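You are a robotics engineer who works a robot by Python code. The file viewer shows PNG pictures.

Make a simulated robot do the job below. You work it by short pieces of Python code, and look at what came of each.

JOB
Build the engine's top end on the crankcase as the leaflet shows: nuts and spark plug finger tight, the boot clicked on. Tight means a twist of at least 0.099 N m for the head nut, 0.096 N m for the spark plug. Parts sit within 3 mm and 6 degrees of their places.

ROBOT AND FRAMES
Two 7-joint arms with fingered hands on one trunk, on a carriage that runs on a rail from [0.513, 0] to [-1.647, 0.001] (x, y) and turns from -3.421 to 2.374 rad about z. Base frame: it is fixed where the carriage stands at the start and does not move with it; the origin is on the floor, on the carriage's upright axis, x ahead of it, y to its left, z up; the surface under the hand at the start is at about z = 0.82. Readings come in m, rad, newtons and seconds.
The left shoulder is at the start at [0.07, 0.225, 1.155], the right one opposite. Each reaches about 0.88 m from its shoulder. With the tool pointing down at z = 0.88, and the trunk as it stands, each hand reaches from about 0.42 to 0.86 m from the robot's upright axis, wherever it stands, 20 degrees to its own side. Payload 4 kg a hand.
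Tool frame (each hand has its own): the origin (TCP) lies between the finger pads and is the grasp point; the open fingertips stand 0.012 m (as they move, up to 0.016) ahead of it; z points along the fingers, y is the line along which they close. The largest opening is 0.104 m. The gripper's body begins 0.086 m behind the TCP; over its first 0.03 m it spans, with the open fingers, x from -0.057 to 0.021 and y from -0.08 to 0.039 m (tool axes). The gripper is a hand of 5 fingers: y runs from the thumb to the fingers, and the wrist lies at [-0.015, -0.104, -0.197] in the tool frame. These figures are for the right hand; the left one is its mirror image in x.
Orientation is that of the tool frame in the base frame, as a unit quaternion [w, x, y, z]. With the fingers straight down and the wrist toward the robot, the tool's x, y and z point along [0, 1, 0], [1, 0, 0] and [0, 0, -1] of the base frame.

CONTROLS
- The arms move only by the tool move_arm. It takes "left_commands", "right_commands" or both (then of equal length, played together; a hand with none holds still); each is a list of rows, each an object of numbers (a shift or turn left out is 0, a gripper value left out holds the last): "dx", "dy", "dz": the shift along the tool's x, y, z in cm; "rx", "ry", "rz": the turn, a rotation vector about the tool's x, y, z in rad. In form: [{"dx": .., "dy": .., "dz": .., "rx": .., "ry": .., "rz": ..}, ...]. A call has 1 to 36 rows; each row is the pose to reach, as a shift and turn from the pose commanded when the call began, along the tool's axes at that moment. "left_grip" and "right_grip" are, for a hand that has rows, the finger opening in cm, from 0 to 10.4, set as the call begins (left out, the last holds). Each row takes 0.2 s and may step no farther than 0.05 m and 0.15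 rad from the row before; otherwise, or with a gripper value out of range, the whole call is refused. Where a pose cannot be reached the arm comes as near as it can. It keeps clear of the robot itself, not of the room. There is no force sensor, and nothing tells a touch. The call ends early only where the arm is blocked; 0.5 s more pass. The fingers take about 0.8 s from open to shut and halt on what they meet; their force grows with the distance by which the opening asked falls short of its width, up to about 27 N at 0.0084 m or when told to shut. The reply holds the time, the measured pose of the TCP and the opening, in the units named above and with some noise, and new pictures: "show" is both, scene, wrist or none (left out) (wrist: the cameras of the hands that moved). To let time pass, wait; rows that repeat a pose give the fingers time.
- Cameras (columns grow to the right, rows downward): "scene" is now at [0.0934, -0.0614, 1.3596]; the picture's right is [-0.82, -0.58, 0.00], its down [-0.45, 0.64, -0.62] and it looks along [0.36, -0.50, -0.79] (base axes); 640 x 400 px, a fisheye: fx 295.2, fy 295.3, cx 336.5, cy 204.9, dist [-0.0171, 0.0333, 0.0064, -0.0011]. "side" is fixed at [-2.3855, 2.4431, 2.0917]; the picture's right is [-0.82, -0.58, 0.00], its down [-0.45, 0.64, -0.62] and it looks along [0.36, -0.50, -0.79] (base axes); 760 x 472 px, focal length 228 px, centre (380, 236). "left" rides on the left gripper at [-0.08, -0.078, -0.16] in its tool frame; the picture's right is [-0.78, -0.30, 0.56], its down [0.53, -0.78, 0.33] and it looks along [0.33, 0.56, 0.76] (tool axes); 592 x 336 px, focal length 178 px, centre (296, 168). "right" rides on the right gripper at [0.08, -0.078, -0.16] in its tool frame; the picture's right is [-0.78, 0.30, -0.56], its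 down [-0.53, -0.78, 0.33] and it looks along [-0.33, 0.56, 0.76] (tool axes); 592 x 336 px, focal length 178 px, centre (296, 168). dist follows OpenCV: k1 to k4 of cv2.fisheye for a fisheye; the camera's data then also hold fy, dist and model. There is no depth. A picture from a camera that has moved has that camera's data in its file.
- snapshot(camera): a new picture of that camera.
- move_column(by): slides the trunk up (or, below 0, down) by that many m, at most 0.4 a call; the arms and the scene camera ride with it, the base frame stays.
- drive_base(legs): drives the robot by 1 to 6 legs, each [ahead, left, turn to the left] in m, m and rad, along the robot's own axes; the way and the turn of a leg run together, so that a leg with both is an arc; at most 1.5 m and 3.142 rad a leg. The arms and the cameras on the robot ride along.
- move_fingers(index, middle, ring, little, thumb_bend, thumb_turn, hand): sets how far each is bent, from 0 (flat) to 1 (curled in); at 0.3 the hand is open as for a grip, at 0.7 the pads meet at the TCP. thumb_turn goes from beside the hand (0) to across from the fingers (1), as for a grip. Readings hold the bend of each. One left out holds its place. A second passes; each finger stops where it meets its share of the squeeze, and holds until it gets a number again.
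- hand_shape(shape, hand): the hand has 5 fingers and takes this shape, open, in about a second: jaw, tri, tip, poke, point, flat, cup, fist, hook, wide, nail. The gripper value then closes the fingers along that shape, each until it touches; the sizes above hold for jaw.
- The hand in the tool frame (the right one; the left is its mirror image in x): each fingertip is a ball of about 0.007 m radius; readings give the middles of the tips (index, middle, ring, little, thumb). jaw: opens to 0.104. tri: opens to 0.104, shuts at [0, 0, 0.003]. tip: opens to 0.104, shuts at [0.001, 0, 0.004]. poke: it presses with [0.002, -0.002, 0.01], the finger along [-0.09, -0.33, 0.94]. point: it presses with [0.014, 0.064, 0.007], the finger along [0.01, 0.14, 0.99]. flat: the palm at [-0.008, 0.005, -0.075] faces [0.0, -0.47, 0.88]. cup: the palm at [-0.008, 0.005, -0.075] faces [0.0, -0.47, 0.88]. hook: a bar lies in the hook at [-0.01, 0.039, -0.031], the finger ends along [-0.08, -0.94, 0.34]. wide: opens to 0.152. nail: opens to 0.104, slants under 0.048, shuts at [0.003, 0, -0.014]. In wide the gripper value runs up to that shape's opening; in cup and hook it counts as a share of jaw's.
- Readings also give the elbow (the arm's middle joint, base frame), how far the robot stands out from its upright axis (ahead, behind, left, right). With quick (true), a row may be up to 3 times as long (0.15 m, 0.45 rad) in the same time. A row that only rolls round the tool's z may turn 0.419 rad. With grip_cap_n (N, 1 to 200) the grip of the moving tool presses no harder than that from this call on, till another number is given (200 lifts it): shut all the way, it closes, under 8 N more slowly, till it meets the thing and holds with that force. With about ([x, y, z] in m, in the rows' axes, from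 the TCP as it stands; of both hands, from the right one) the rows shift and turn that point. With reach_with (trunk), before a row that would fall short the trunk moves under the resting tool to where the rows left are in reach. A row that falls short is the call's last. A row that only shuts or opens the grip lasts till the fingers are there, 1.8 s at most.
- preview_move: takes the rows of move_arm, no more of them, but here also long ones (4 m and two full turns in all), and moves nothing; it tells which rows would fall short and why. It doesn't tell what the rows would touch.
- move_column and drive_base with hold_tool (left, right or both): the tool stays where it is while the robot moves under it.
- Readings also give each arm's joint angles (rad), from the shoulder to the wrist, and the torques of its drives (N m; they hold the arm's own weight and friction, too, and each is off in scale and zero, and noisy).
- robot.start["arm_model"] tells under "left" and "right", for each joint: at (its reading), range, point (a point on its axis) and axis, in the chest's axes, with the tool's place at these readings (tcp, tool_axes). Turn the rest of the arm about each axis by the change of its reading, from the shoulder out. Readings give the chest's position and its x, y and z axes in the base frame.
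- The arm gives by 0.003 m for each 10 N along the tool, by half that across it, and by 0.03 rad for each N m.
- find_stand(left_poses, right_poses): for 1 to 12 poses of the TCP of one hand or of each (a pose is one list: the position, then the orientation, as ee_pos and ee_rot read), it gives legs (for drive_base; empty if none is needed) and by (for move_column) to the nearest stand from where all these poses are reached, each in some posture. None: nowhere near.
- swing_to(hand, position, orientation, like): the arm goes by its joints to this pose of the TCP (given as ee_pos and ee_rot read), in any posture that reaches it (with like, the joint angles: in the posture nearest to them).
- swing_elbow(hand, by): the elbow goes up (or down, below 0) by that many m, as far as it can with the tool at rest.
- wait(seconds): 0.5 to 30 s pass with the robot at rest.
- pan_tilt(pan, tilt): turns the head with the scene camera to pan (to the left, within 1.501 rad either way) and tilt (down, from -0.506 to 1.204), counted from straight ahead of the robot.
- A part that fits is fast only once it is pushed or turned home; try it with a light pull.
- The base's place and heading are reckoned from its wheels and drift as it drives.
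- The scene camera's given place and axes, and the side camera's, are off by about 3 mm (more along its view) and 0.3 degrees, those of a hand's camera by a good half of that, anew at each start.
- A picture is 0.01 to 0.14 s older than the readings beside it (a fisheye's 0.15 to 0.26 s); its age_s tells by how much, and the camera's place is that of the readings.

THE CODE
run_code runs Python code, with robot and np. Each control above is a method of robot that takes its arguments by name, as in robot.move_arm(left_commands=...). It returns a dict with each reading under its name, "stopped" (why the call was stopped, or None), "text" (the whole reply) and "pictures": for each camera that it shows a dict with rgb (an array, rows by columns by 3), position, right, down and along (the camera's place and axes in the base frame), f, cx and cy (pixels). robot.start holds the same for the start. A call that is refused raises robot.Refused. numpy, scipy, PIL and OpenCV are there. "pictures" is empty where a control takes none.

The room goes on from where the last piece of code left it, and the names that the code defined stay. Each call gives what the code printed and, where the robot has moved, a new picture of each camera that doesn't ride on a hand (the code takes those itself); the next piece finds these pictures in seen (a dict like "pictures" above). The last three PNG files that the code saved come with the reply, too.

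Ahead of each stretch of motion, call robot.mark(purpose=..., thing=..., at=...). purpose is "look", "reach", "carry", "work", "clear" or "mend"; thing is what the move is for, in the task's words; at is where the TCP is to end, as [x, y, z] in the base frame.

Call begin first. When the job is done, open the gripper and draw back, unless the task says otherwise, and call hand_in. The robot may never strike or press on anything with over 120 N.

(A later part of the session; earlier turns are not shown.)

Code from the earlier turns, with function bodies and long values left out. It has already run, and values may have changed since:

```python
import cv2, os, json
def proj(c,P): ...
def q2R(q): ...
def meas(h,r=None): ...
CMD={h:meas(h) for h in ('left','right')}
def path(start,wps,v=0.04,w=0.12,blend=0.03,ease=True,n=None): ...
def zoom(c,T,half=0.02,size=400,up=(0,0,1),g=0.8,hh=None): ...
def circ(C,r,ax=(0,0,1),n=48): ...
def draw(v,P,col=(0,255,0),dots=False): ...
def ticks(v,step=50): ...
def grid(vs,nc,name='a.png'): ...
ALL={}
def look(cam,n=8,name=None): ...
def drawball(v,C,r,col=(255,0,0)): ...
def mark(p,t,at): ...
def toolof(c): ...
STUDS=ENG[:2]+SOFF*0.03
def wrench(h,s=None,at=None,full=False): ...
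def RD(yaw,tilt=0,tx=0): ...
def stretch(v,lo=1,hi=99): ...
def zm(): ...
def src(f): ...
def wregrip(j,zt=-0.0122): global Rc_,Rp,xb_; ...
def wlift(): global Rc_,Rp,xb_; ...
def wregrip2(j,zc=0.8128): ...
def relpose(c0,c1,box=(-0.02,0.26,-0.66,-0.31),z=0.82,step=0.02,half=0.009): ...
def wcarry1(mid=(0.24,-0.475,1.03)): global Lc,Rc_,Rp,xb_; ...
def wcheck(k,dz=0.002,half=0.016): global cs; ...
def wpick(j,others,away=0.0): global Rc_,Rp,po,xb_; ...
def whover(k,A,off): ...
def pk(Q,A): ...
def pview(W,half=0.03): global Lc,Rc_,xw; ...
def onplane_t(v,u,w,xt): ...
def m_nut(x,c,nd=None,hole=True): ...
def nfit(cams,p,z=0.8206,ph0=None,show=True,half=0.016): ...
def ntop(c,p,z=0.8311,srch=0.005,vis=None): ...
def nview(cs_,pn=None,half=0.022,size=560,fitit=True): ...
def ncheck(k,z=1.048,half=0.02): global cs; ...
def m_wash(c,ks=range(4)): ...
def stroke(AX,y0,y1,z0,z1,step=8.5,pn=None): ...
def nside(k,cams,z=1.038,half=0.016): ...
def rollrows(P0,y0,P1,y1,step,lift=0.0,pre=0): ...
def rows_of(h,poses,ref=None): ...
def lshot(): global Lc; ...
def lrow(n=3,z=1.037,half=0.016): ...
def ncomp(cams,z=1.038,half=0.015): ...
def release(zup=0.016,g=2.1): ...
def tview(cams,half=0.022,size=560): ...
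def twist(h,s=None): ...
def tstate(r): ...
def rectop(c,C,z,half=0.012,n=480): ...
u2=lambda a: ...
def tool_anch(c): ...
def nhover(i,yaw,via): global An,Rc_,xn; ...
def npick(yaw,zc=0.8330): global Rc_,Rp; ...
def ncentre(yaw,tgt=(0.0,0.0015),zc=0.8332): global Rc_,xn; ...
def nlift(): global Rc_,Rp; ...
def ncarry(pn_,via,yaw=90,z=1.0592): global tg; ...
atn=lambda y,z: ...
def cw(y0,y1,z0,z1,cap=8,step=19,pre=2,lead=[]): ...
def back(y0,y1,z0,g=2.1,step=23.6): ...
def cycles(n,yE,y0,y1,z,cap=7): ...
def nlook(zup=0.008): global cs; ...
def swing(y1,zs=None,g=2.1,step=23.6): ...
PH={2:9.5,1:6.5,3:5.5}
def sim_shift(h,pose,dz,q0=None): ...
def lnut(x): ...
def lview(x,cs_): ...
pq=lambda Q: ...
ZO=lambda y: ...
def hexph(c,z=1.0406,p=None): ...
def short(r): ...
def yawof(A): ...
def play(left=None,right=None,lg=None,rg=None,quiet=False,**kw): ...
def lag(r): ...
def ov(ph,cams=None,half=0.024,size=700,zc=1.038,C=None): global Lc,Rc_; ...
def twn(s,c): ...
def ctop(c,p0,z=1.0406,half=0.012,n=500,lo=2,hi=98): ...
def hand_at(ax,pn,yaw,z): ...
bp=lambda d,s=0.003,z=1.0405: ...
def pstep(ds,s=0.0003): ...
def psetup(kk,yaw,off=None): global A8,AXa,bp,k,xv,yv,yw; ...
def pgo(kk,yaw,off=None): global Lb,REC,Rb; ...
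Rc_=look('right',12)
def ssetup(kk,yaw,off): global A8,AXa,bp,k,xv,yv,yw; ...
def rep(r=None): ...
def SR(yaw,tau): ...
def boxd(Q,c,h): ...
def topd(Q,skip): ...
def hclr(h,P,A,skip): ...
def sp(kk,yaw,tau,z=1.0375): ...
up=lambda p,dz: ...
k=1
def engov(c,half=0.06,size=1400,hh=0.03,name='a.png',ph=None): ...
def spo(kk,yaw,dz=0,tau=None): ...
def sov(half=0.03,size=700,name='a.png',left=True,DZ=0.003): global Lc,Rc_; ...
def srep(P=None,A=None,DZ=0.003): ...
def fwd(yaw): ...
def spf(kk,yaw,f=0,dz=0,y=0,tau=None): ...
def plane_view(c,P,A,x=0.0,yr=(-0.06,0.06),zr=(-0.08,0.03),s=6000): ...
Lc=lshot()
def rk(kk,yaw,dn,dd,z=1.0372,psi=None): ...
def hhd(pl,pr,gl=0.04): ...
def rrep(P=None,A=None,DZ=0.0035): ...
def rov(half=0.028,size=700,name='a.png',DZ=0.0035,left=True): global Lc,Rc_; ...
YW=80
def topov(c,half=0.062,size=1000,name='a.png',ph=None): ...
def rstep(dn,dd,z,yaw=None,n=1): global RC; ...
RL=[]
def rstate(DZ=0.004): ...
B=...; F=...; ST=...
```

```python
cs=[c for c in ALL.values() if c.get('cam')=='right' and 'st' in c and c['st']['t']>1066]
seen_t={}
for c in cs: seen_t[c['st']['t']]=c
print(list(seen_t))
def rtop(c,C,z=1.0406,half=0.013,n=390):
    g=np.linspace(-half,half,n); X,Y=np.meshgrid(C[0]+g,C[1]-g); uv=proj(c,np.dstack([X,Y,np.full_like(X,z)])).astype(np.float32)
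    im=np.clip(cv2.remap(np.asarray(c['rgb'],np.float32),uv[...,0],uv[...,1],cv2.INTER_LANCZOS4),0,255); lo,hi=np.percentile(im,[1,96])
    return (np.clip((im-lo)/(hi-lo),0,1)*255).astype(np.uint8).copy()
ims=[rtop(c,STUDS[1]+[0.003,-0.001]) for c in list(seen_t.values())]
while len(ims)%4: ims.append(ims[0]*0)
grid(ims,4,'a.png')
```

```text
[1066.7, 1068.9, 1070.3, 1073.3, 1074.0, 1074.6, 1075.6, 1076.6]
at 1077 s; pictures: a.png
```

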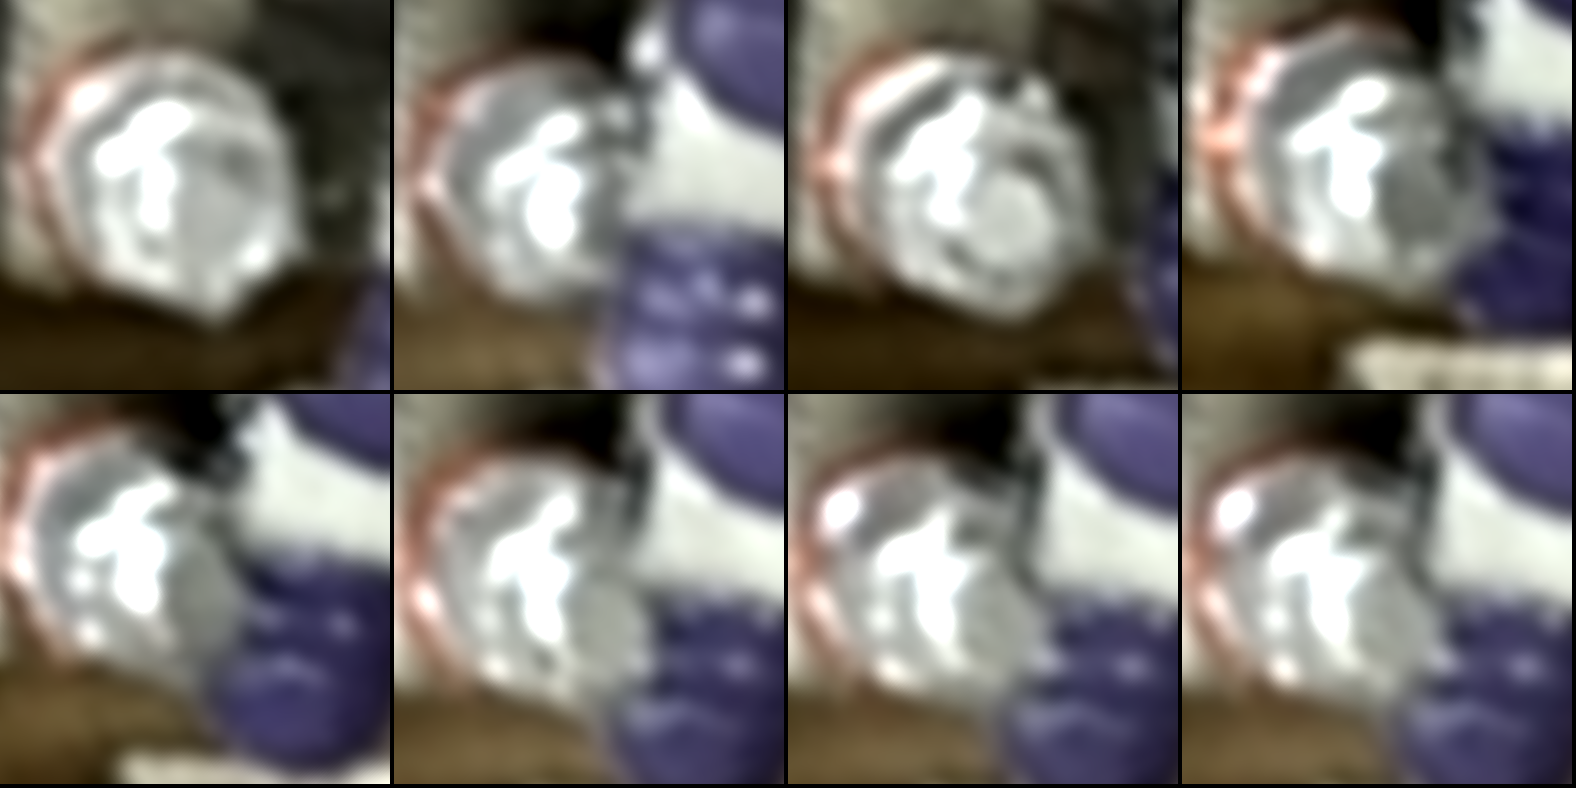

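```python
rows=[]
for n_,c in ALL.items():
    st=c.get('st') or {}
    for h in ('left','right'):
        if st.get(h+'_shape')=='nail': rows.append((st['t'],n_,c['cam'],h,st[h+'_finger_gap'],(np.array(st[h+'_fingertips'])[[0,4]]*1000).round(1).tolist()))
print(len(rows))
last=None
for r_ in rows:
    if (r_[0],r_[2])!=last: print(r_)
    last=(r_[0],r_[2])
```

```text
ne', 'right', 0.0128, [[2.9, 9.5, -13.0], [1.9, -18.3, -14.4]])
(507.6, 'L536', 'left', 'right', 0.0128, [[2.9, 9.5, -13.0], [1.9, -18.3, -14.4]])
(507.6, 'R537', 'right', 'right', 0.0128, [[2.9, 9.5, -13.0], [1.9, -18.3, -14.4]])
(508.6, 'S538', 'scene', 'right', 0.0065, [[4.3, 5.8, -13.2], [2.5, -15.4, -14.5]])
(508.6, 'L540', 'left', 'right', 0.0065, [[4.3, 5.8, -13.2], [2.5, -15.4, -14.5]])
(508.6, 'R541', 'right', 'right', 0.0065, [[4.3, 5.8, -13.2], [2.5, -15.4, -14.5]])
(509.8, 'S542', 'scene', 'right', 0.0057, [[3.8, 4.9, -13.3], [1.7, -16.6, -13.3]])
(509.8, 'L544', 'left', 'right', 0.0057, [[3.8, 4.9, -13.3], [1.7, -16.6, -13.3]])
(509.8, 'R545', 'right', 'right', 0.0057, [[3.8, 4.9, -13.3], [1.7, -16.6, -13.3]])
(510.8, 'S546', 'scene', 'right', 0.0176, [[3.2, 16.0, -14.1], [1.7, -16.6, -13.3]])
(510.8, 'L548', 'left', 'right', 0.0176, [[3.2, 16.0, -14.1], [1.7, -16.6, -13.3]])
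(510.8, 'R549', 'right', 'right', 0.0176, [[3.2, 16.0, -14.1], [1.7, -16.6, -13.3]])
(512.7, 'S550', 'scene', 'right', 0.0179, [[3.2, 16.0, -14.1], [3.5, -15.5, -16.3]])
(512.7, 'L552', 'left', 'right', 0.0179, [[3.2, 16.0, -14.1], [3.5, -15.5, -16.3]])
(512.7, 'R553', 'right', 'right', 0.0179, [[3.2, 16.0, -14.1], [3.5, -15.5, -16.3]])
(513.8, 'S554', 'scene', 'right', 0.0179, [[3.2, 16.0, -14.1], [3.3, -17.0, -15.6]])
(513.8, 'L556', 'left', 'right', 0.0179, [[3.2, 16.0, -14.1], [3.3, -17.0, -15.6]])
(513.8, 'R557', 'right', 'right', 0.0179, [[3.2, 16.0, -14.1], [3.3, -17.0, -15.6]])
(514.9, 'S558', 'scene', 'right', 0.0179, [[3.2, 16.0, -14.1], [3.3, -17.0, -15.6]])
(514.9, 'L560', 'left', 'right', 0.0179, [[3.2, 16.0, -14.1], [3.3, -17.0, -15.6]])
(514.9, 'R561', 'right', 'right', 0.0179, [[3.2, 16.0, -14.1], [3.3, -17.0, -15.6]])
(518.9, 'R562', 'right', 'right', 0.0264, [[1.8, 19.5, -14.6], [1.8, -21.4, -15.3]])
(518.9, 'L563', 'left', 'right', 0.0264, [[1.8, 19.5, -14.6], [1.8, -21.4, -15.3]])
(520.3, 'R564', 'right', 'right', 0.0155, [[3.0, 13.3, -15.2], [2.1, -16.2, -15.0]])
(521.4, 'R565', 'right', 'right', 0.0122, [[3.6, 8.1, -13.7], [1.6, -20.0, -15.8]])
(522.2, 'R566', 'right', 'right', 0.0122, [[3.6, 8.1, -13.7], [1.6, -20.0, -15.8]])
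(523.7, 'R567', 'right', 'right', 0.0239, [[2.4, 18.5, -13.3], [1.6, -20.0, -15.8]])
(525.0, 'R568', 'right', 'right', 0.0125, [[2.6, 10.6, -12.8], [2.4, -16.7, -14.5]])
(527.9, 'R569', 'right', 'right', 0.0104, [[4.0, 10.2, -13.0], [1.5, -16.3, -14.9]])
(527.9, 'L570', 'left', 'right', 0.0104, [[4.0, 10.2, -13.0], [1.5, -16.3, -14.9]])
(530.0, 'R571', 'right', 'right', 0.0107, [[3.0, 10.1, -14.3], [1.5, -16.3, -14.9]])
(530.9, 'R572', 'right', 'right', 0.0113, [[3.0, 10.1, -14.3], [1.5, -16.3, -14.9]])
(532.3, 'R573', 'right', 'right', 0.024, [[1.7, 19.7, -14.0], [2.5, -19.7, -14.9]])
(533.7, 'R574', 'right', 'right', 0.0152, [[3.5, 9.3, -14.1], [1.2, -18.7, -15.3]])
(536.4, 'R575', 'right', 'right', 0.014, [[3.5, 9.3, -14.1], [1.2, -18.7, -15.3]])
(536.4, 'L576', 'left', 'right', 0.014, [[3.5, 9.3, -14.1], [1.2, -18.7, -15.3]])
(537.8, 'S577', 'scene', 'right', 0.014, [[3.5, 9.3, -14.1], [1.2, -18.7, -15.3]])
(537.8, 'L579', 'left', 'right', 0.014, [[3.5, 9.3, -14.1], [1.2, -18.7, -15.3]])
(537.8, 'R580', 'right', 'right', 0.014, [[3.5, 9.3, -14.1], [1.2, -18.7, -15.3]])
(538.5, 'S581', 'scene', 'right', 0.014, [[3.5, 9.3, -14.1], [1.2, -18.7, -15.3]])
(538.5, 'L583', 'left', 'right', 0.014, [[3.5, 9.3, -14.1], [1.2, -18.7, -15.3]])
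(538.5, 'R584', 'right', 'right', 0.014, [[3.5, 9.3, -14.1], [1.2, -18.7, -15.3]])
(540.1, 'S585', 'scene', 'right', 0.0269, [[2.2, 20.3, -13.5], [2.1, -21.8, -15.0]])
(540.1, 'L587', 'left', 'right', 0.0269, [[2.2, 20.3, -13.5], [2.1, -21.8, -15.0]])
(540.1, 'R588', 'right', 'right', 0.0269, [[2.2, 20.3, -13.5], [2.1, -21.8, -15.0]])
(543.0, 'R589', 'right', 'right', 0.0267, [[2.2, 20.3, -13.5], [2.3, -20.7, -14.9]])
(544.4, 'R590', 'right', 'right', 0.0153, [[3.6, 14.2, -13.6], [3.0, -15.6, -14.4]])
(545.5, 'R591', 'right', 'right', 0.0112, [[2.4, 12.1, -12.7], [2.8, -15.3, -15.0]])
(546.4, 'R592', 'right', 'right', 0.0119, [[2.4, 12.1, -12.7], [3.3, -15.3, -15.3]])
(547.2, 'R594', 'right', 'right', 0.0111, [[2.4, 12.1, -12.7], [3.5, -15.1, -14.6]])
(548.6, 'R595', 'right', 'right', 0.0239, [[2.3, 19.3, -13.9], [1.6, -19.6, -15.0]])
(550.5, 'R596', 'right', 'right', 0.0148, [[3.3, 11.5, -12.7], [3.4, -17.9, -15.1]])
(553.4, 'R597', 'right', 'right', 0.0135, [[3.3, 11.5, -12.7], [3.4, -17.9, -15.1]])
(553.4, 'L598', 'left', 'right', 0.0135, [[3.3, 11.5, -12.7], [3.4, -17.9, -15.1]])
(554.9, 'S599', 'scene', 'right', 0.0135, [[3.3, 11.5, -12.7], [3.4, -17.9, -15.1]])
(554.9, 'L601', 'left', 'right', 0.0135, [[3.3, 11.5, -12.7], [3.4, -17.9, -15.1]])
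(554.9, 'R602', 'right', 'right', 0.0135, [[3.3, 11.5, -12.7], [3.4, -17.9, -15.1]])
(555.7, 'S603', 'scene', 'right', 0.0135, [[3.3, 11.5, -12.7], [3.4, -17.9, -15.1]])
(555.7, 'L605', 'left', 'right', 0.0135, [[3.3, 11.5, -12.7], [3.4, -17.9, -15.1]])
(555.7, 'R606', 'right', 'right', 0.0135, [[3.3, 11.5, -12.7], [3.4, -17.9, -15.1]])
(556.2, 'S607', 'scene', 'right', 0.0135, [[3.3, 11.5, -12.7], [3.4, -17.9, -15.1]])
(556.2, 'L609', 'left', 'right', 0.0135, [[3.3, 11.5, -12.7], [3.4, -17.9, -15.1]])
(556.2, 'R610', 'right', 'right', 0.0135, [[3.3, 11.5, -12.7], [3.4, -17.9, -15.1]])
(556.4, 'S611', 'scene', 'right', 0.0135, [[3.3, 11.5, -12.7], [3.4, -17.9, -15.1]])
(556.4, 'L613', 'left', 'right', 0.0135, [[3.3, 11.5, -12.7], [3.4, -17.9, -15.1]])
(556.4, 'R614', 'right', 'right', 0.0135, [[3.3, 11.5, -12.7], [3.4, -17.9, -15.1]])
(557.0, 'S615', 'scene', 'right', 0.0135, [[3.3, 11.5, -12.7], [3.4, -17.9, -15.1]])
(557.0, 'L617', 'left', 'right', 0.0135, [[3.3, 11.5, -12.7], [3.4, -17.9, -15.1]])
(557.0, 'R618', 'right', 'right', 0.0135, [[3.3, 11.5, -12.7], [3.4, -17.9, -15.1]])
(558.0, 'S619', 'scene', 'right', 0.0268, [[2.0, 20.0, -14.2], [2.0, -21.5, -14.6]])
(558.0, 'L621', 'left', 'right', 0.0268, [[2.0, 20.0, -14.2], [2.0, -21.5, -14.6]])
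(558.0, 'R622', 'right', 'right', 0.0268, [[2.0, 20.0, -14.2], [2.0, -21.5, -14.6]])
(558.0, 'S623', 'scene', 'right', 0.0268, [[2.0, 20.0, -14.2], [2.0, -21.5, -14.6]])
(579.8, 'R646', 'right', 'right', 0.0332, [[1.8, 22.7, -13.9], [1.2, -25.3, -15.2]])
(579.8, 'S648', 'scene', 'right', 0.0332, [[1.8, 22.7, -13.9], [1.2, -25.3, -15.2]])
(579.8, 'R649', 'right', 'right', 0.0332, [[1.8, 22.7, -13.9], [1.2, -25.3, -15.2]])
(581.6, 'R650', 'right', 'right', 0.0151, [[2.4, 12.3, -13.9], [3.3, -15.6, -14.9]])
(582.8, 'R651', 'right', 'right', 0.0105, [[3.2, 11.1, -13.2], [3.3, -16.8, -14.6]])
(583.7, 'R652', 'right', 'right', 0.0105, [[2.6, 9.5, -13.0], [2.9, -16.9, -14.1]])
(585.1, 'R653', 'right', 'right', 0.0258, [[3.1, 20.3, -14.4], [2.1, -20.0, -15.0]])
(586.4, 'R654', 'right', 'right', 0.0153, [[2.9, 11.8, -14.4], [1.4, -18.6, -15.4]])
(589.3, 'R655', 'right', 'right', 0.0147, [[2.5, 10.8, -13.4], [1.9, -17.6, -14.6]])
(589.3, 'L656', 'left', 'right', 0.0147, [[2.5, 10.8, -13.4], [1.9, -17.6, -14.6]])
(591.0, 'S657', 'scene', 'right', 0.0138, [[2.5, 10.8, -13.4], [1.9, -17.6, -14.6]])
(591.0, 'L659', 'left', 'right', 0.0138, [[2.5, 10.8, -13.4], [1.9, -17.6, -14.6]])
(591.0, 'R660', 'right', 'right', 0.0138, [[2.5, 10.8, -13.4], [1.9, -17.6, -14.6]])
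(591.8, 'S661', 'scene', 'right', 0.0138, [[2.5, 10.8, -13.4], [1.9, -17.6, -14.6]])
(591.8, 'L663', 'left', 'right', 0.0138, [[2.5, 10.8, -13.4], [1.9, -17.6, -14.6]])
(591.8, 'R664', 'right', 'right', 0.0138, [[2.5, 10.8, -13.4], [1.9, -17.6, -14.6]])
(592.3, 'S665', 'scene', 'right', 0.0138, [[2.5, 10.8, -13.4], [1.9, -17.6, -14.6]])
(592.3, 'L667', 'left', 'right', 0.0138, [[2.5, 10.8, -13.4], [1.9, -17.6, -14.6]])
(592.3, 'R668', 'right', 'right', 0.0138, [[2.5, 10.8, -13.4], [1.9, -17.6, -14.6]])
(593.4, 'S669', 'scene', 'right', 0.0263, [[2.3, 21.2, -12.5], [3.0, -21.1, -15.3]])
(593.4, 'L671', 'left', 'right', 0.0263, [[2.3, 21.2, -12.5], [3.0, -21.1, -15.3]])
(593.4, 'R672', 'right', 'right', 0.0263, [[2.3, 21.2, -12.5], [3.0, -21.1, -15.3]])
at 1077 s; pictures: none, as the robot has not moved
```

```python
vs=[]
for n_ in ('L548','R549','L563','R562','L671','R672'):
    c=ALL[n_]; st=c['st']; P=np.array(st['right_ee_pos']); A=q2R(st['right_ee_rot'])
    v=stretch(zoom(c,P+A@[0.002,0,-0.016],0.036,700,hh=0.024),0.5,99.5); vs.append(v); print(n_,np.linalg.norm(c['position']-P).round(3),(A.T@(c['position']-P)).round(2))
grid(vs,2,'a.png')
```

```text
L548 0.256 [ 0.24 -0.02 -0.09]
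R549 0.192 [ 0.08 -0.08 -0.16]
L563 0.657 [ 0.58 -0.01 -0.3 ]
R562 0.193 [ 0.08 -0.08 -0.16]
L671 0.256 [ 0.24  0.05 -0.09]
R672 0.192 [ 0.08 -0.08 -0.16]
at 1077 s; pictures: a.png
```

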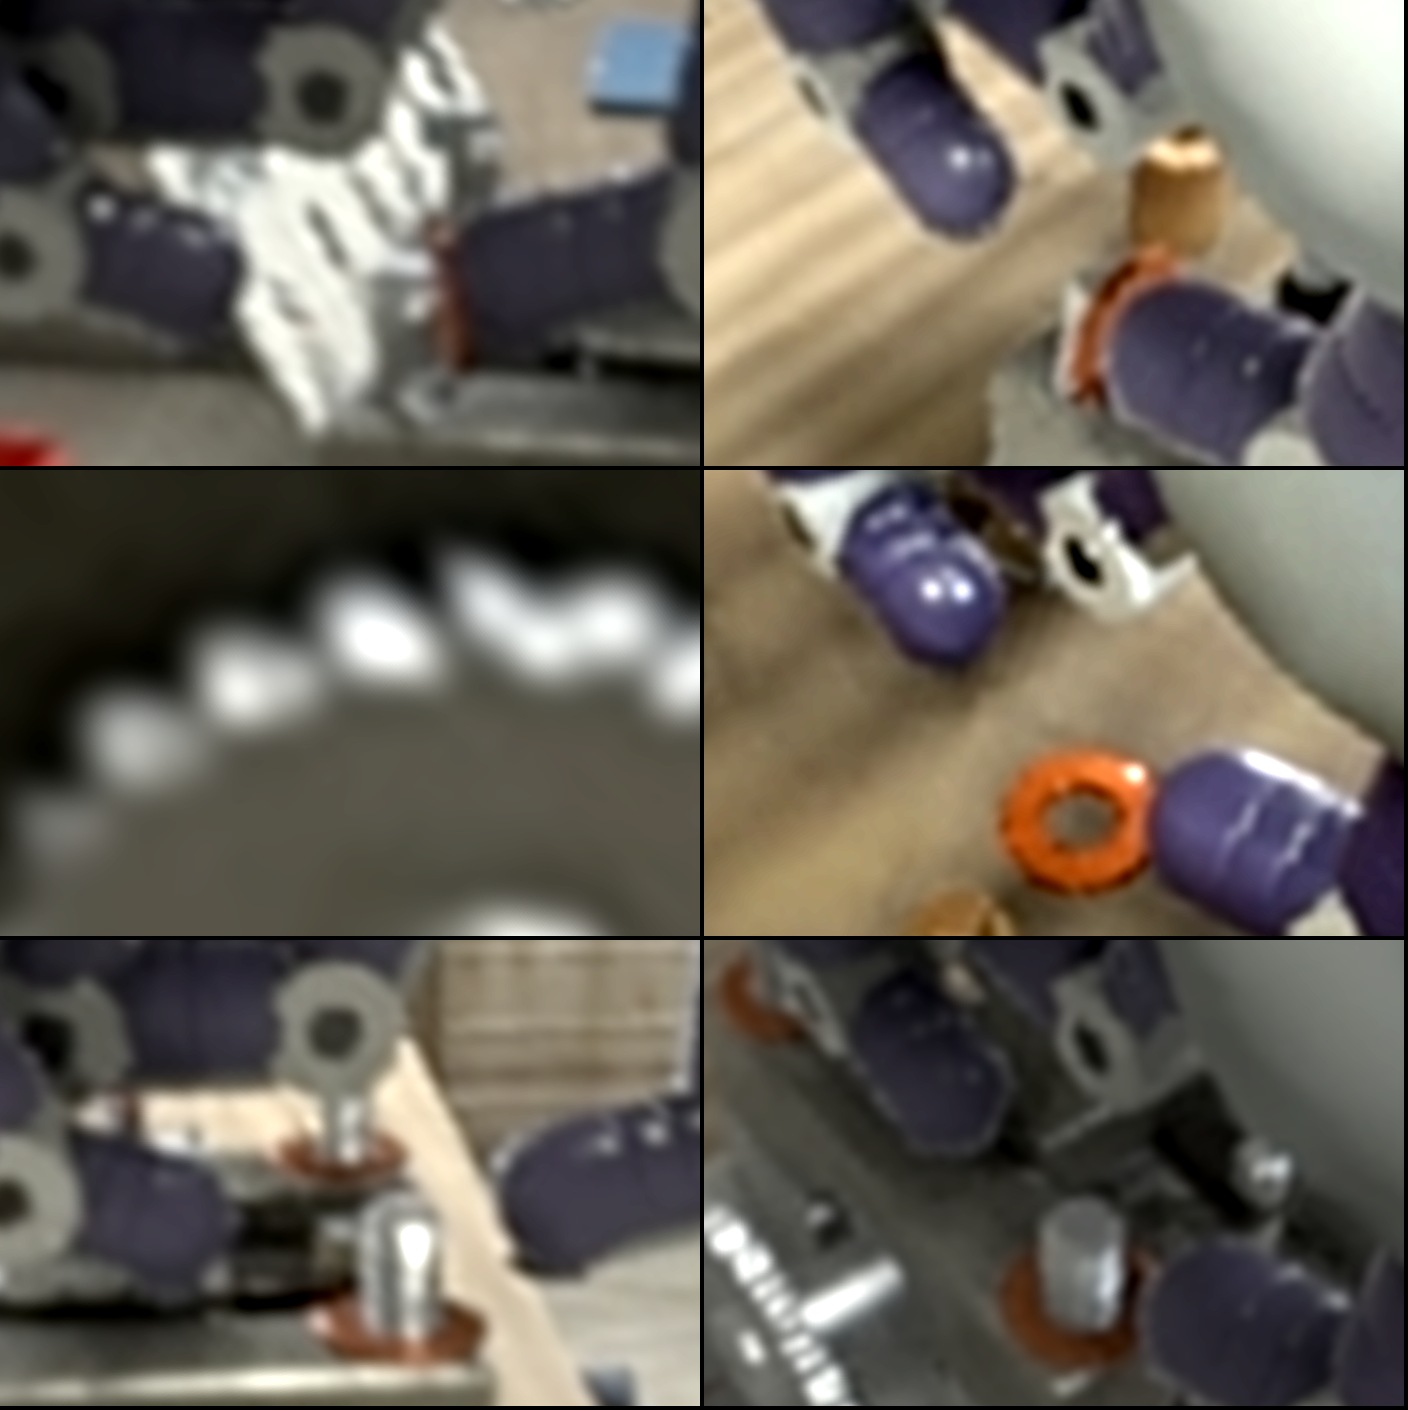

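```python
TN=np.array([0.0027,0,-0.014]); NO=np.array([-0.001,-0.002,0.0035])
def npz(kk,yaw,z): A=RD(yaw); return np.r_[STUDS[kk],z]-A@TN+NO,A
mark('reach','head nut B',npz(1,69,1.062)[0])
p=[rk(1,YW,0.008,0.011,1.034),rk(1,YW,0.016,0.009,1.038),rk(1,YW,0.018,0.009,1.05),rk(1,YW,0.018,0.009,1.066)]
p+=path(p[-1],[npz(1,69,1.085)],0.04,0.13)
print([round(float(hclr('right',*q_,9)[0])*1000,1) for q_ in p],round(min(hhd(CMD['left'],q_) for q_ in p),3))
r=play(right=p)
ST=robot.hand_shape(shape='nail',hand='right')
r=play(right=[npz(1,69,z) for z in (1.075,1.062,1.056)],rg=2.3,grip_cap_n=20); print(r['right_fingertips'])
def nov(half=0.028,size=700,name='a.png',DZ=0.0035,left=True):
    global Rc_,Lc
    Rc_=look('right',12); P,A=toolof(Rc_); vs=[]; C=STUDS[k]; cs=[(Rc_,DZ)]
    if left: Lc=lshot(); cs.append((Lc,0))
    for c,dz in cs:
        v=stretch(zoom(c,np.r_[C[:2],1.039+dz],half,size,hh=half*0.8),0.5,99.5); ticks(v,50); vs.append(v)
        for t in np.array(ST['right_fingertips'])[[0,4]]: drawball(v,P+A@t+[0,0,dz-DZ],0.0065)
        t_=np.radians(PH[k]+60*np.arange(6))
        draw(v,np.c_[C[0]+0.0075*np.cos(t_),C[1]+0.0075*np.sin(t_),np.full(6,1.0406+dz)],dots=True)
        draw(v,circ(np.r_[C[:2],1.0286+dz],0.0085,np.array([0,0,1.]),24),(0,255,255),True); print(c['cam'],'right',v['right'].round(2))
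    srep(P,A,DZ)
    if name: grid(vs,2,name)
    return vs
nov();
```

```text
[-8.5, -2.1, 6.8, 19.5, 20.1, 21.3, 22.2, 23.4, 24.8, 26.3, 27.1] 0.046
t 1079.1 stopped: None
  right [ 0.39  -0.483  1.073] err [ 1.5 -0.2 -1.9] [-0.2  0.3  0. ] gap 0.0094 F [ 0.1  0.1 -0.7] q [1.32, -0.07, -1.48, 0.93, -1.2, 1.62, 1.4]
t 1081.2 stopped: None
  right [ 0.389 -0.482  1.044] err [ 0.3  0.9 -1.9] [-0.4  0.2 -0.1] gap 0.036 F [-0.3 -0.6 -0.1] q [1.28, -0.08, -1.51, 0.89, -1.22, 1.59, 1.35]
[[0.0027, 0.0221, -0.014], [-0.0085, -0.0044, -0.0474], [-0.0246, -0.0068, -0.0551], [-0.0363, -0.0075, -0.0617], [0.0024, -0.0231, -0.0146]]
right right [ 0.42 -0.91  0.  ]
left right [-0.13  0.99  0.  ]
1081.2 None yaw 68.9 balls (fwd,y,z) [[1.5, 19.9, 1055.7], [1.8, -25.3, 1056.7]] tips [[2.7, 22.1, -14.0], [2.4, -23.1, -14.6]] F [-0.1 -0.7 -0.1]
at 1082 s; pictures: scene, side, a.png
```

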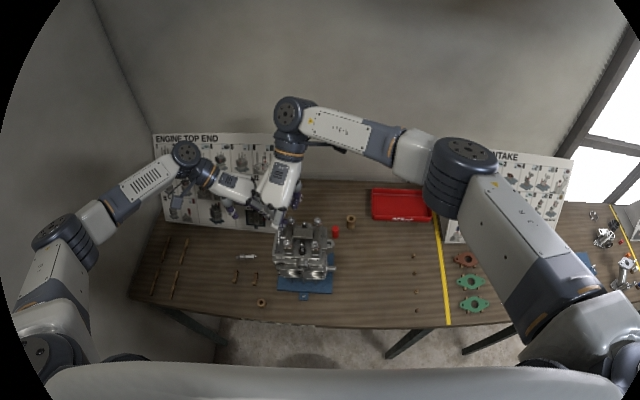

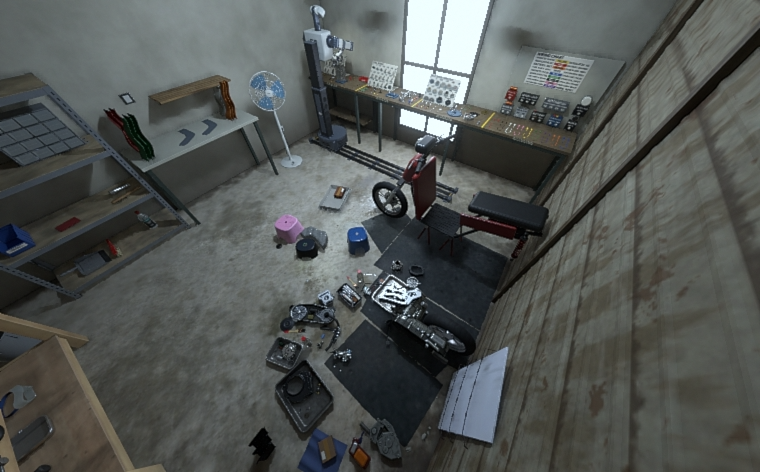

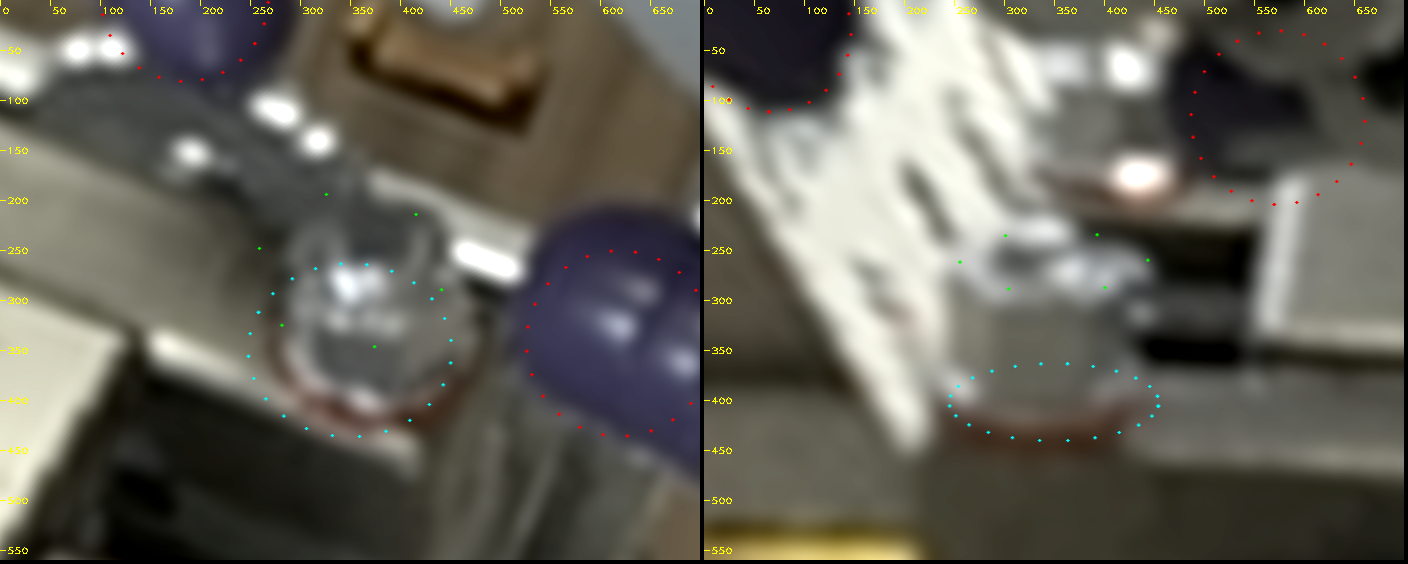

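```python
NO=np.array([-0.0006,0.0,0.003])
r=play(right=[npz(1,68,z) for z in (1.048,1.042,1.0405,1.0405)],quiet=True); srep()
mark('work','head nut B',npz(1,40,1.0405)[0])
r=play(right=[npz(1,68,1.0405)],rg=0,grip_cap_n=20,quiet=True)
nov(DZ=0.003);
```

```text
1082.5 None yaw 68.3 balls (fwd,y,z) [[2.1, 19.2, 1038.4], [1.9, -19.8, 1039.9]] tips [[1.9, 18.5, -13.8], [2.1, -20.5, -15.1]] F [-0.  -0.6 -0.5]
right right [ 0.41 -0.91  0.  ]
left right [-0.13  0.99  0.  ]
1084.1 None yaw 68.2 balls (fwd,y,z) [[1.5, 9.5, 1037.7], [3.6, -12.7, 1039.5]] tips [[4.0, 9.6, -13.0], [1.9, -12.6, -14.7]] F [-1.4 -1.6 -1.1]
at 1084 s; pictures: scene, side, a.png
```

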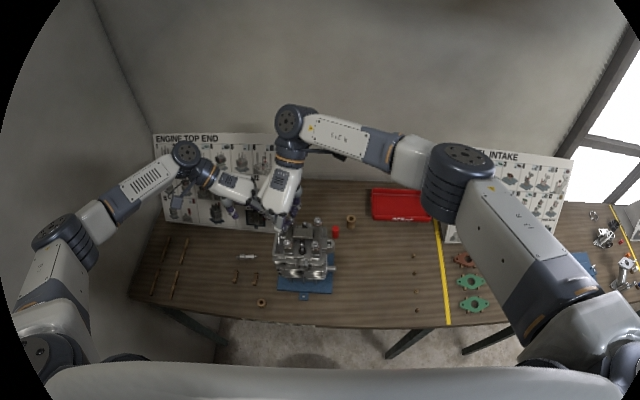

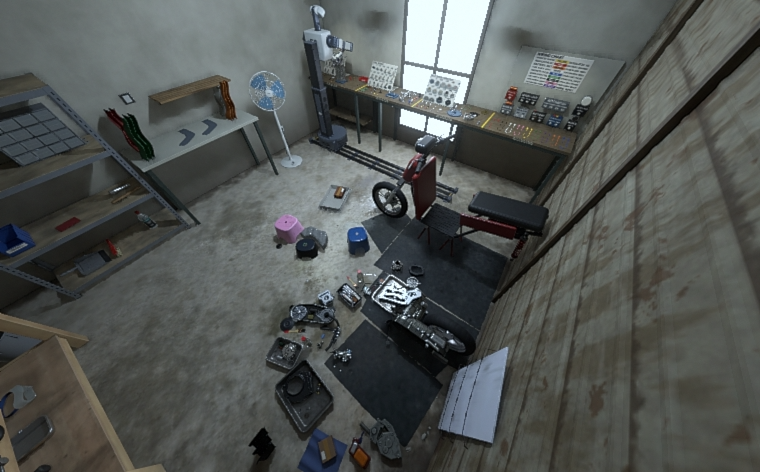

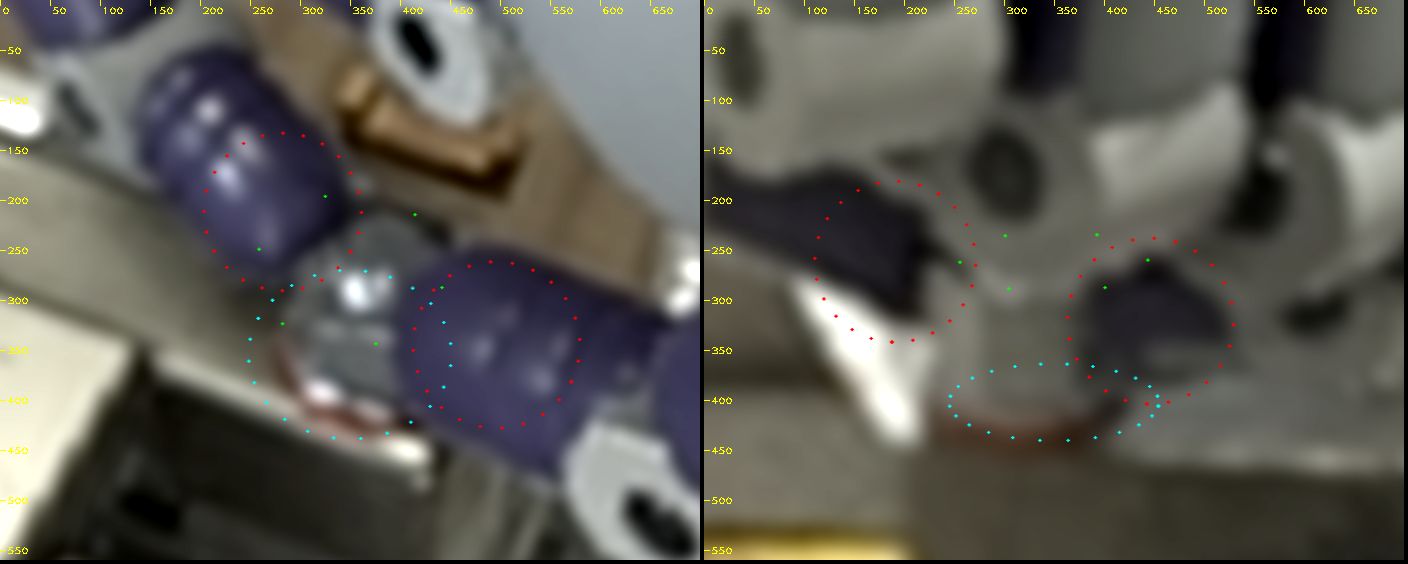

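```python
TW=[look('right',10)]
def ntw(ys,f=-0.001,z=1.0402):
    r=play(right=[(npz(k,y,z)[0]+fwd(y)*f,RD(y)) for y in ys],quiet=True); c=look('right',10); TW.append(c); srep(*toolof(c)); return r
ntw([66,63,60,58]); ntw([56,53,50,48])
def twv(cs,name='b.png',off=(0.001,-0.001)):
    ims=[rtop(c,STUDS[k]+off,z=1.0436,half=0.016,n=440) for c in cs]
    while len(ims)%3: ims.append(ims[0]*0)
    grid(ims,3,name)
twv(TW); nov(DZ=0.002);
```

```text
1085.2 None yaw 58.3 balls (fwd,y,z) [[-0.4, 11.9, 1039.5], [0.4, -12.2, 1040.8]] tips [[2.4, 11.1, -13.5], [1.6, -13.0, -14.7]] F [ 2.3 -1.  -1.1]
1086.5 None yaw 48.6 balls (fwd,y,z) [[-1.2, 13.0, 1039.9], [1.4, -11.5, 1041.8]] tips [[2.4, 11.1, -13.5], [-0.2, -13.4, -15.2]] F [-3.2  0.  -2.2]
right right [ 0.04 -1.    0.  ]
left right [-0.13  0.99  0.  ]
1086.5 None yaw 48.6 balls (fwd,y,z) [[-1.2, 13.0, 1040.9], [1.4, -11.5, 1042.8]] tips [[2.4, 11.1, -13.5], [-0.2, -13.4, -15.2]] F [-3.2  0.  -2.2]
at 1086 s; pictures: scene, side, b.png, a.png
```

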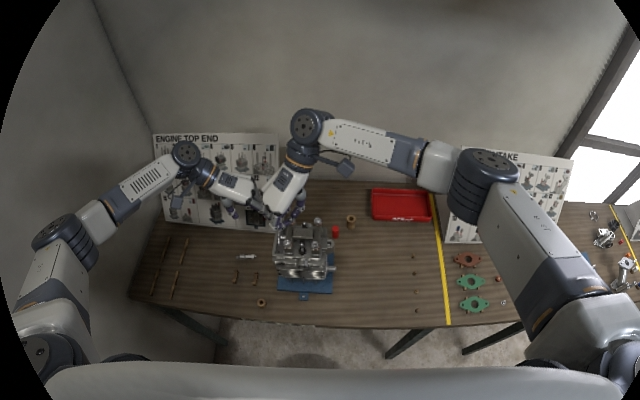

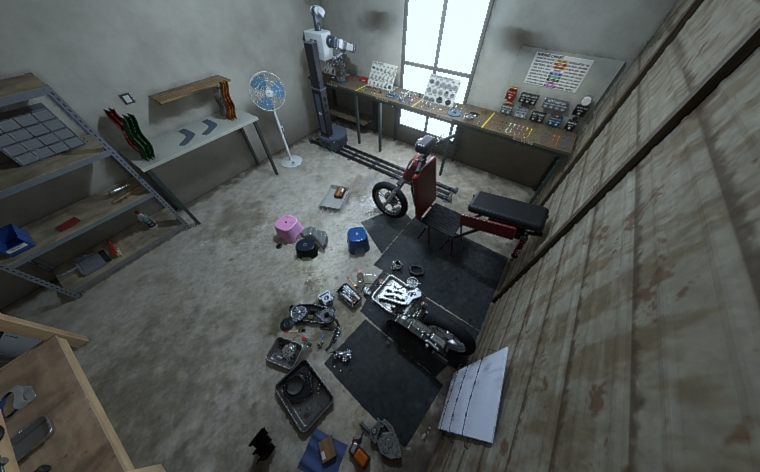

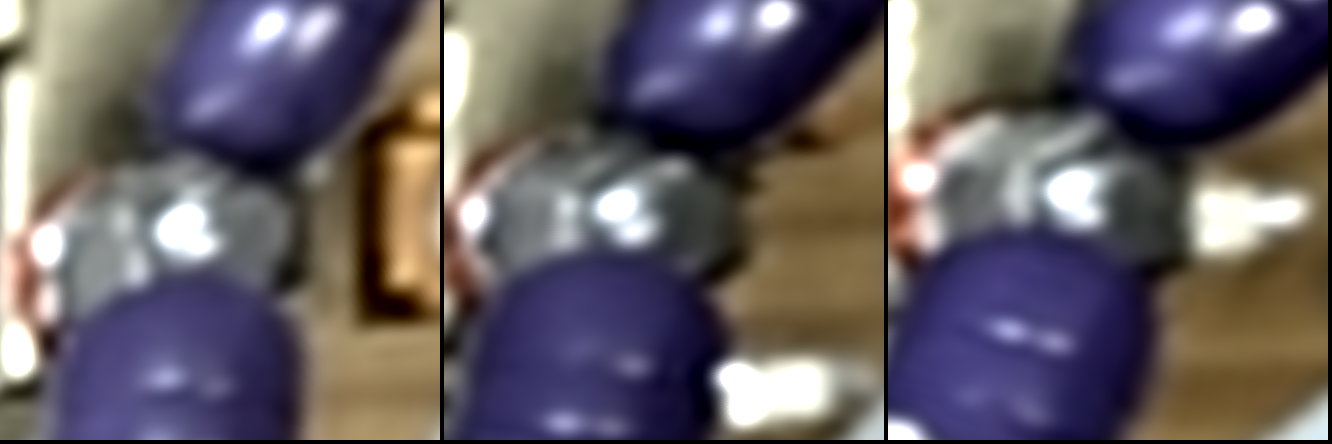

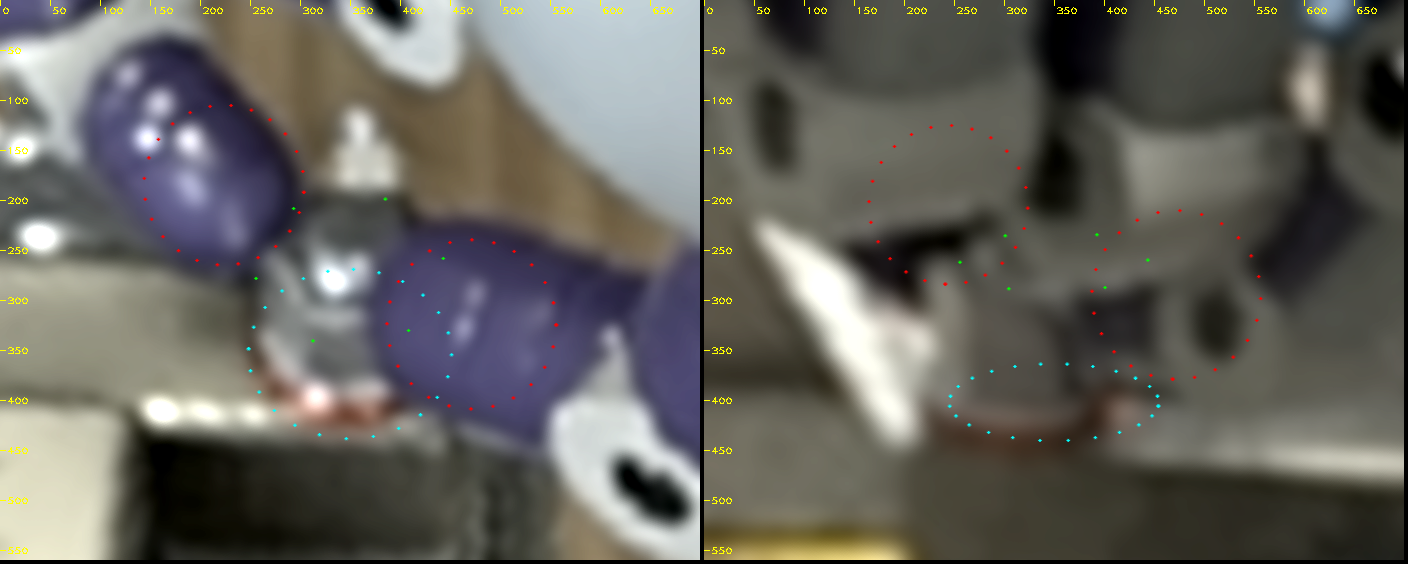

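```python
r=play(right=[(npz(k,48,1.040)[0]+fwd(48)*-0.001,RD(48))]*2,quiet=True,grip_cap_n=27); c=look('right',10); TW.append(c); srep(*toolof(c))
ntw([46,43,41,40],f=-0.0005,z=1.0398)
twv(TW); nov(DZ=0.002);
```

```text
1086.9 None yaw 48.5 balls (fwd,y,z) [[-1.4, 11.6, 1039.8], [0.7, -11.0, 1041.9]] tips [[2.9, 9.7, -13.5], [0.8, -12.9, -15.4]] F [-2.6  0.7 -2.7]
1088.0 None yaw 40.7 balls (fwd,y,z) [[0.0, 12.1, 1040.4], [2.1, -10.5, 1042.5]] tips [[2.9, 9.7, -13.5], [0.8, -12.9, -15.4]] F [-1.2 -2.1 -2.8]
right right [-0.11 -0.99  0.  ]
left right [-0.13  0.99  0.  ]
1088.0 None yaw 40.7 balls (fwd,y,z) [[0.0, 12.1, 1041.4], [2.1, -10.5, 1043.5]] tips [[2.9, 9.7, -13.5], [0.8, -12.9, -15.4]] F [-1.2 -2.1 -2.8]
at 1088 s; pictures: scene, side, b.png, a.png
```

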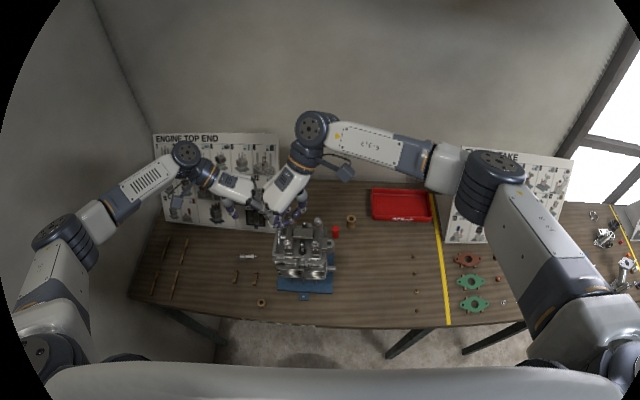

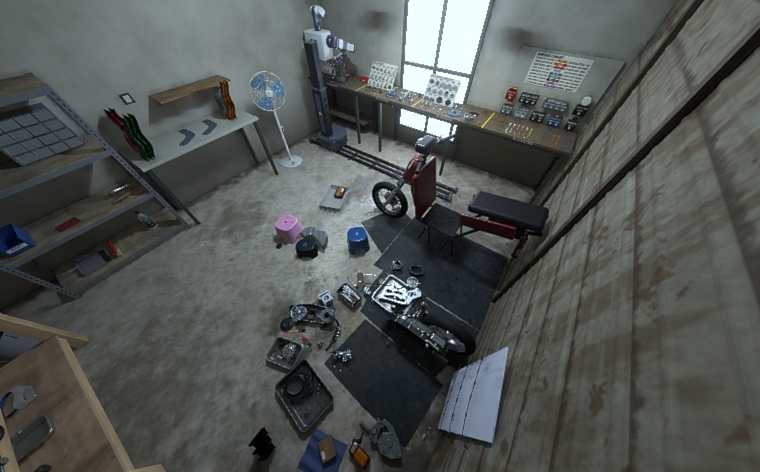

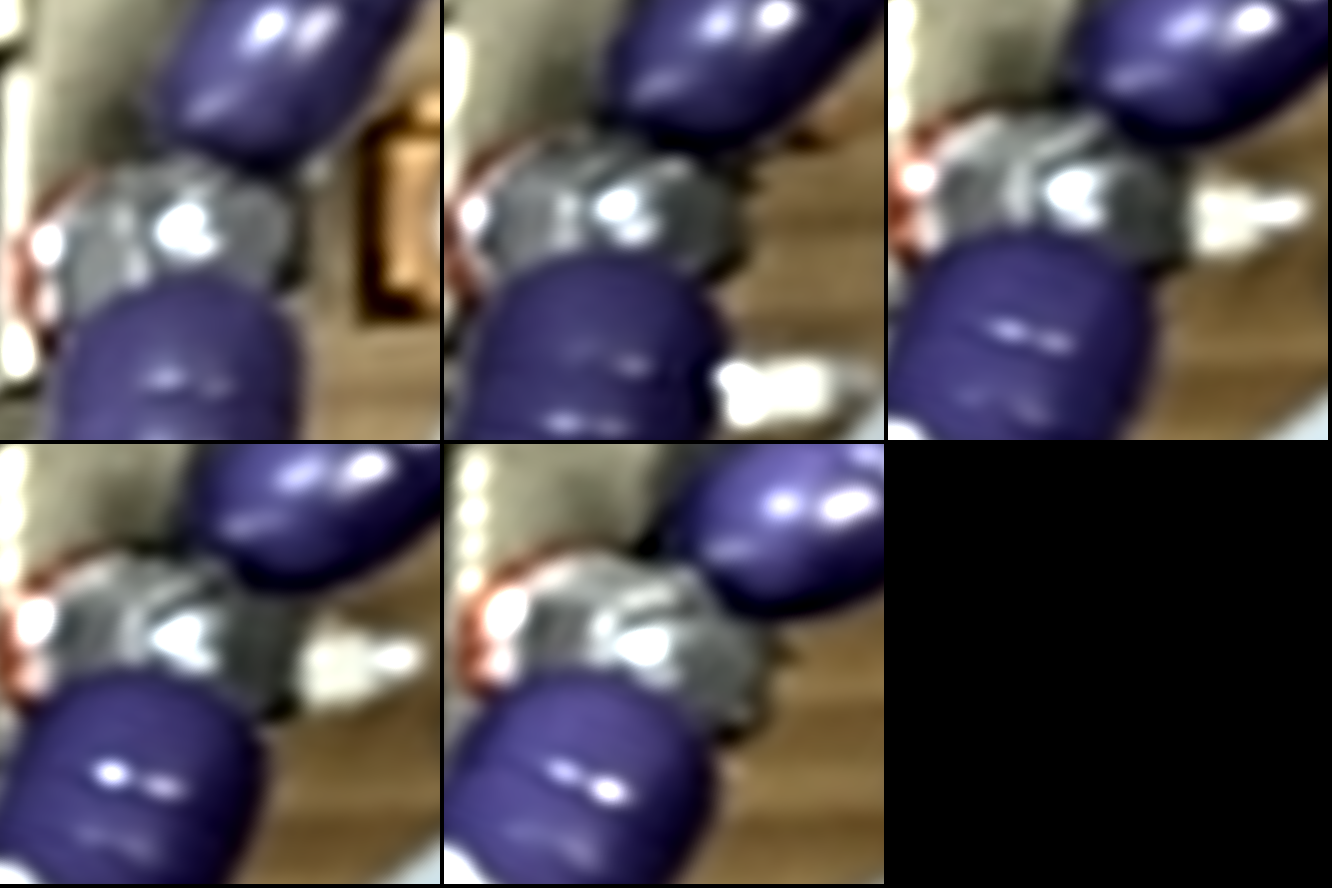

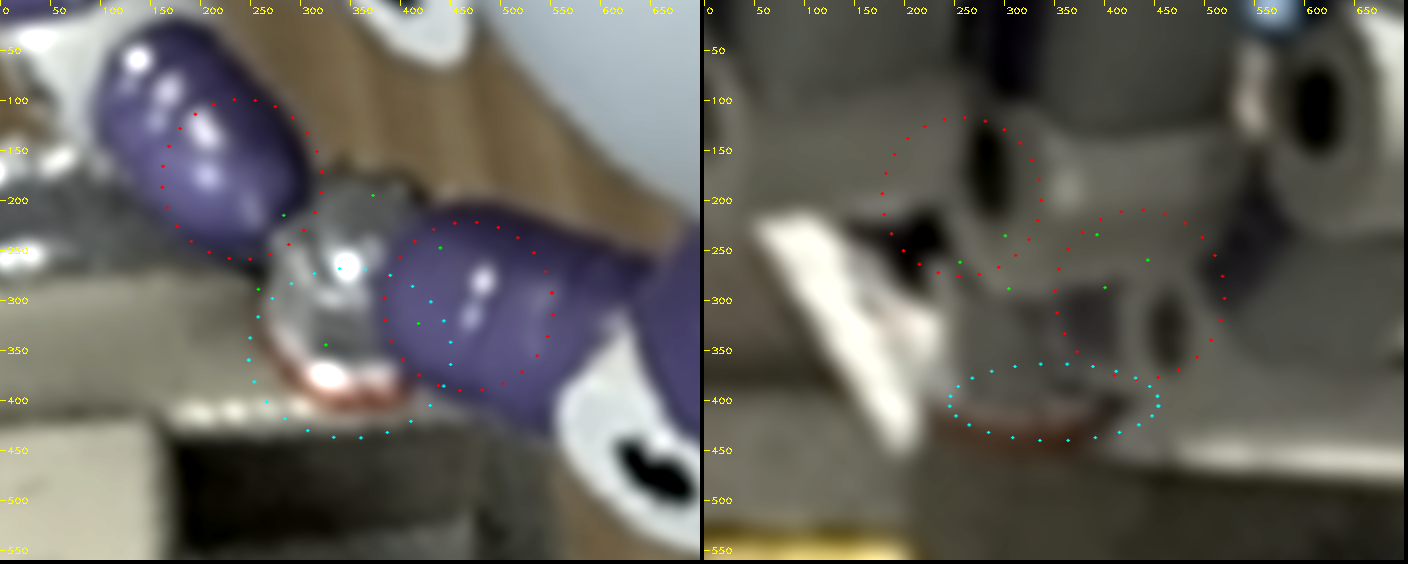

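```python
ntw([38,35,32,29,28],f=-0.0005,z=1.0392)
twv(TW[-3:]); nov(DZ=0.002);
```

```text
1089.3 None yaw 28.5 balls (fwd,y,z) [[-2.1, 13.1, 1039.3], [1.7, -10.5, 1040.9]] tips [[3.8, 10.9, -12.9], [0.0, -12.7, -14.5]] F [ 0.9 -1.6 -2.9]
right right [-0.31 -0.95  0.  ]
left right [-0.13  0.99  0.  ]
1089.3 None yaw 28.5 balls (fwd,y,z) [[-2.1, 13.1, 1040.3], [1.7, -10.5, 1041.9]] tips [[3.8, 10.9, -12.9], [0.0, -12.7, -14.5]] F [ 0.9 -1.6 -2.9]
at 1089 s; pictures: scene, side, b.png, a.png
```

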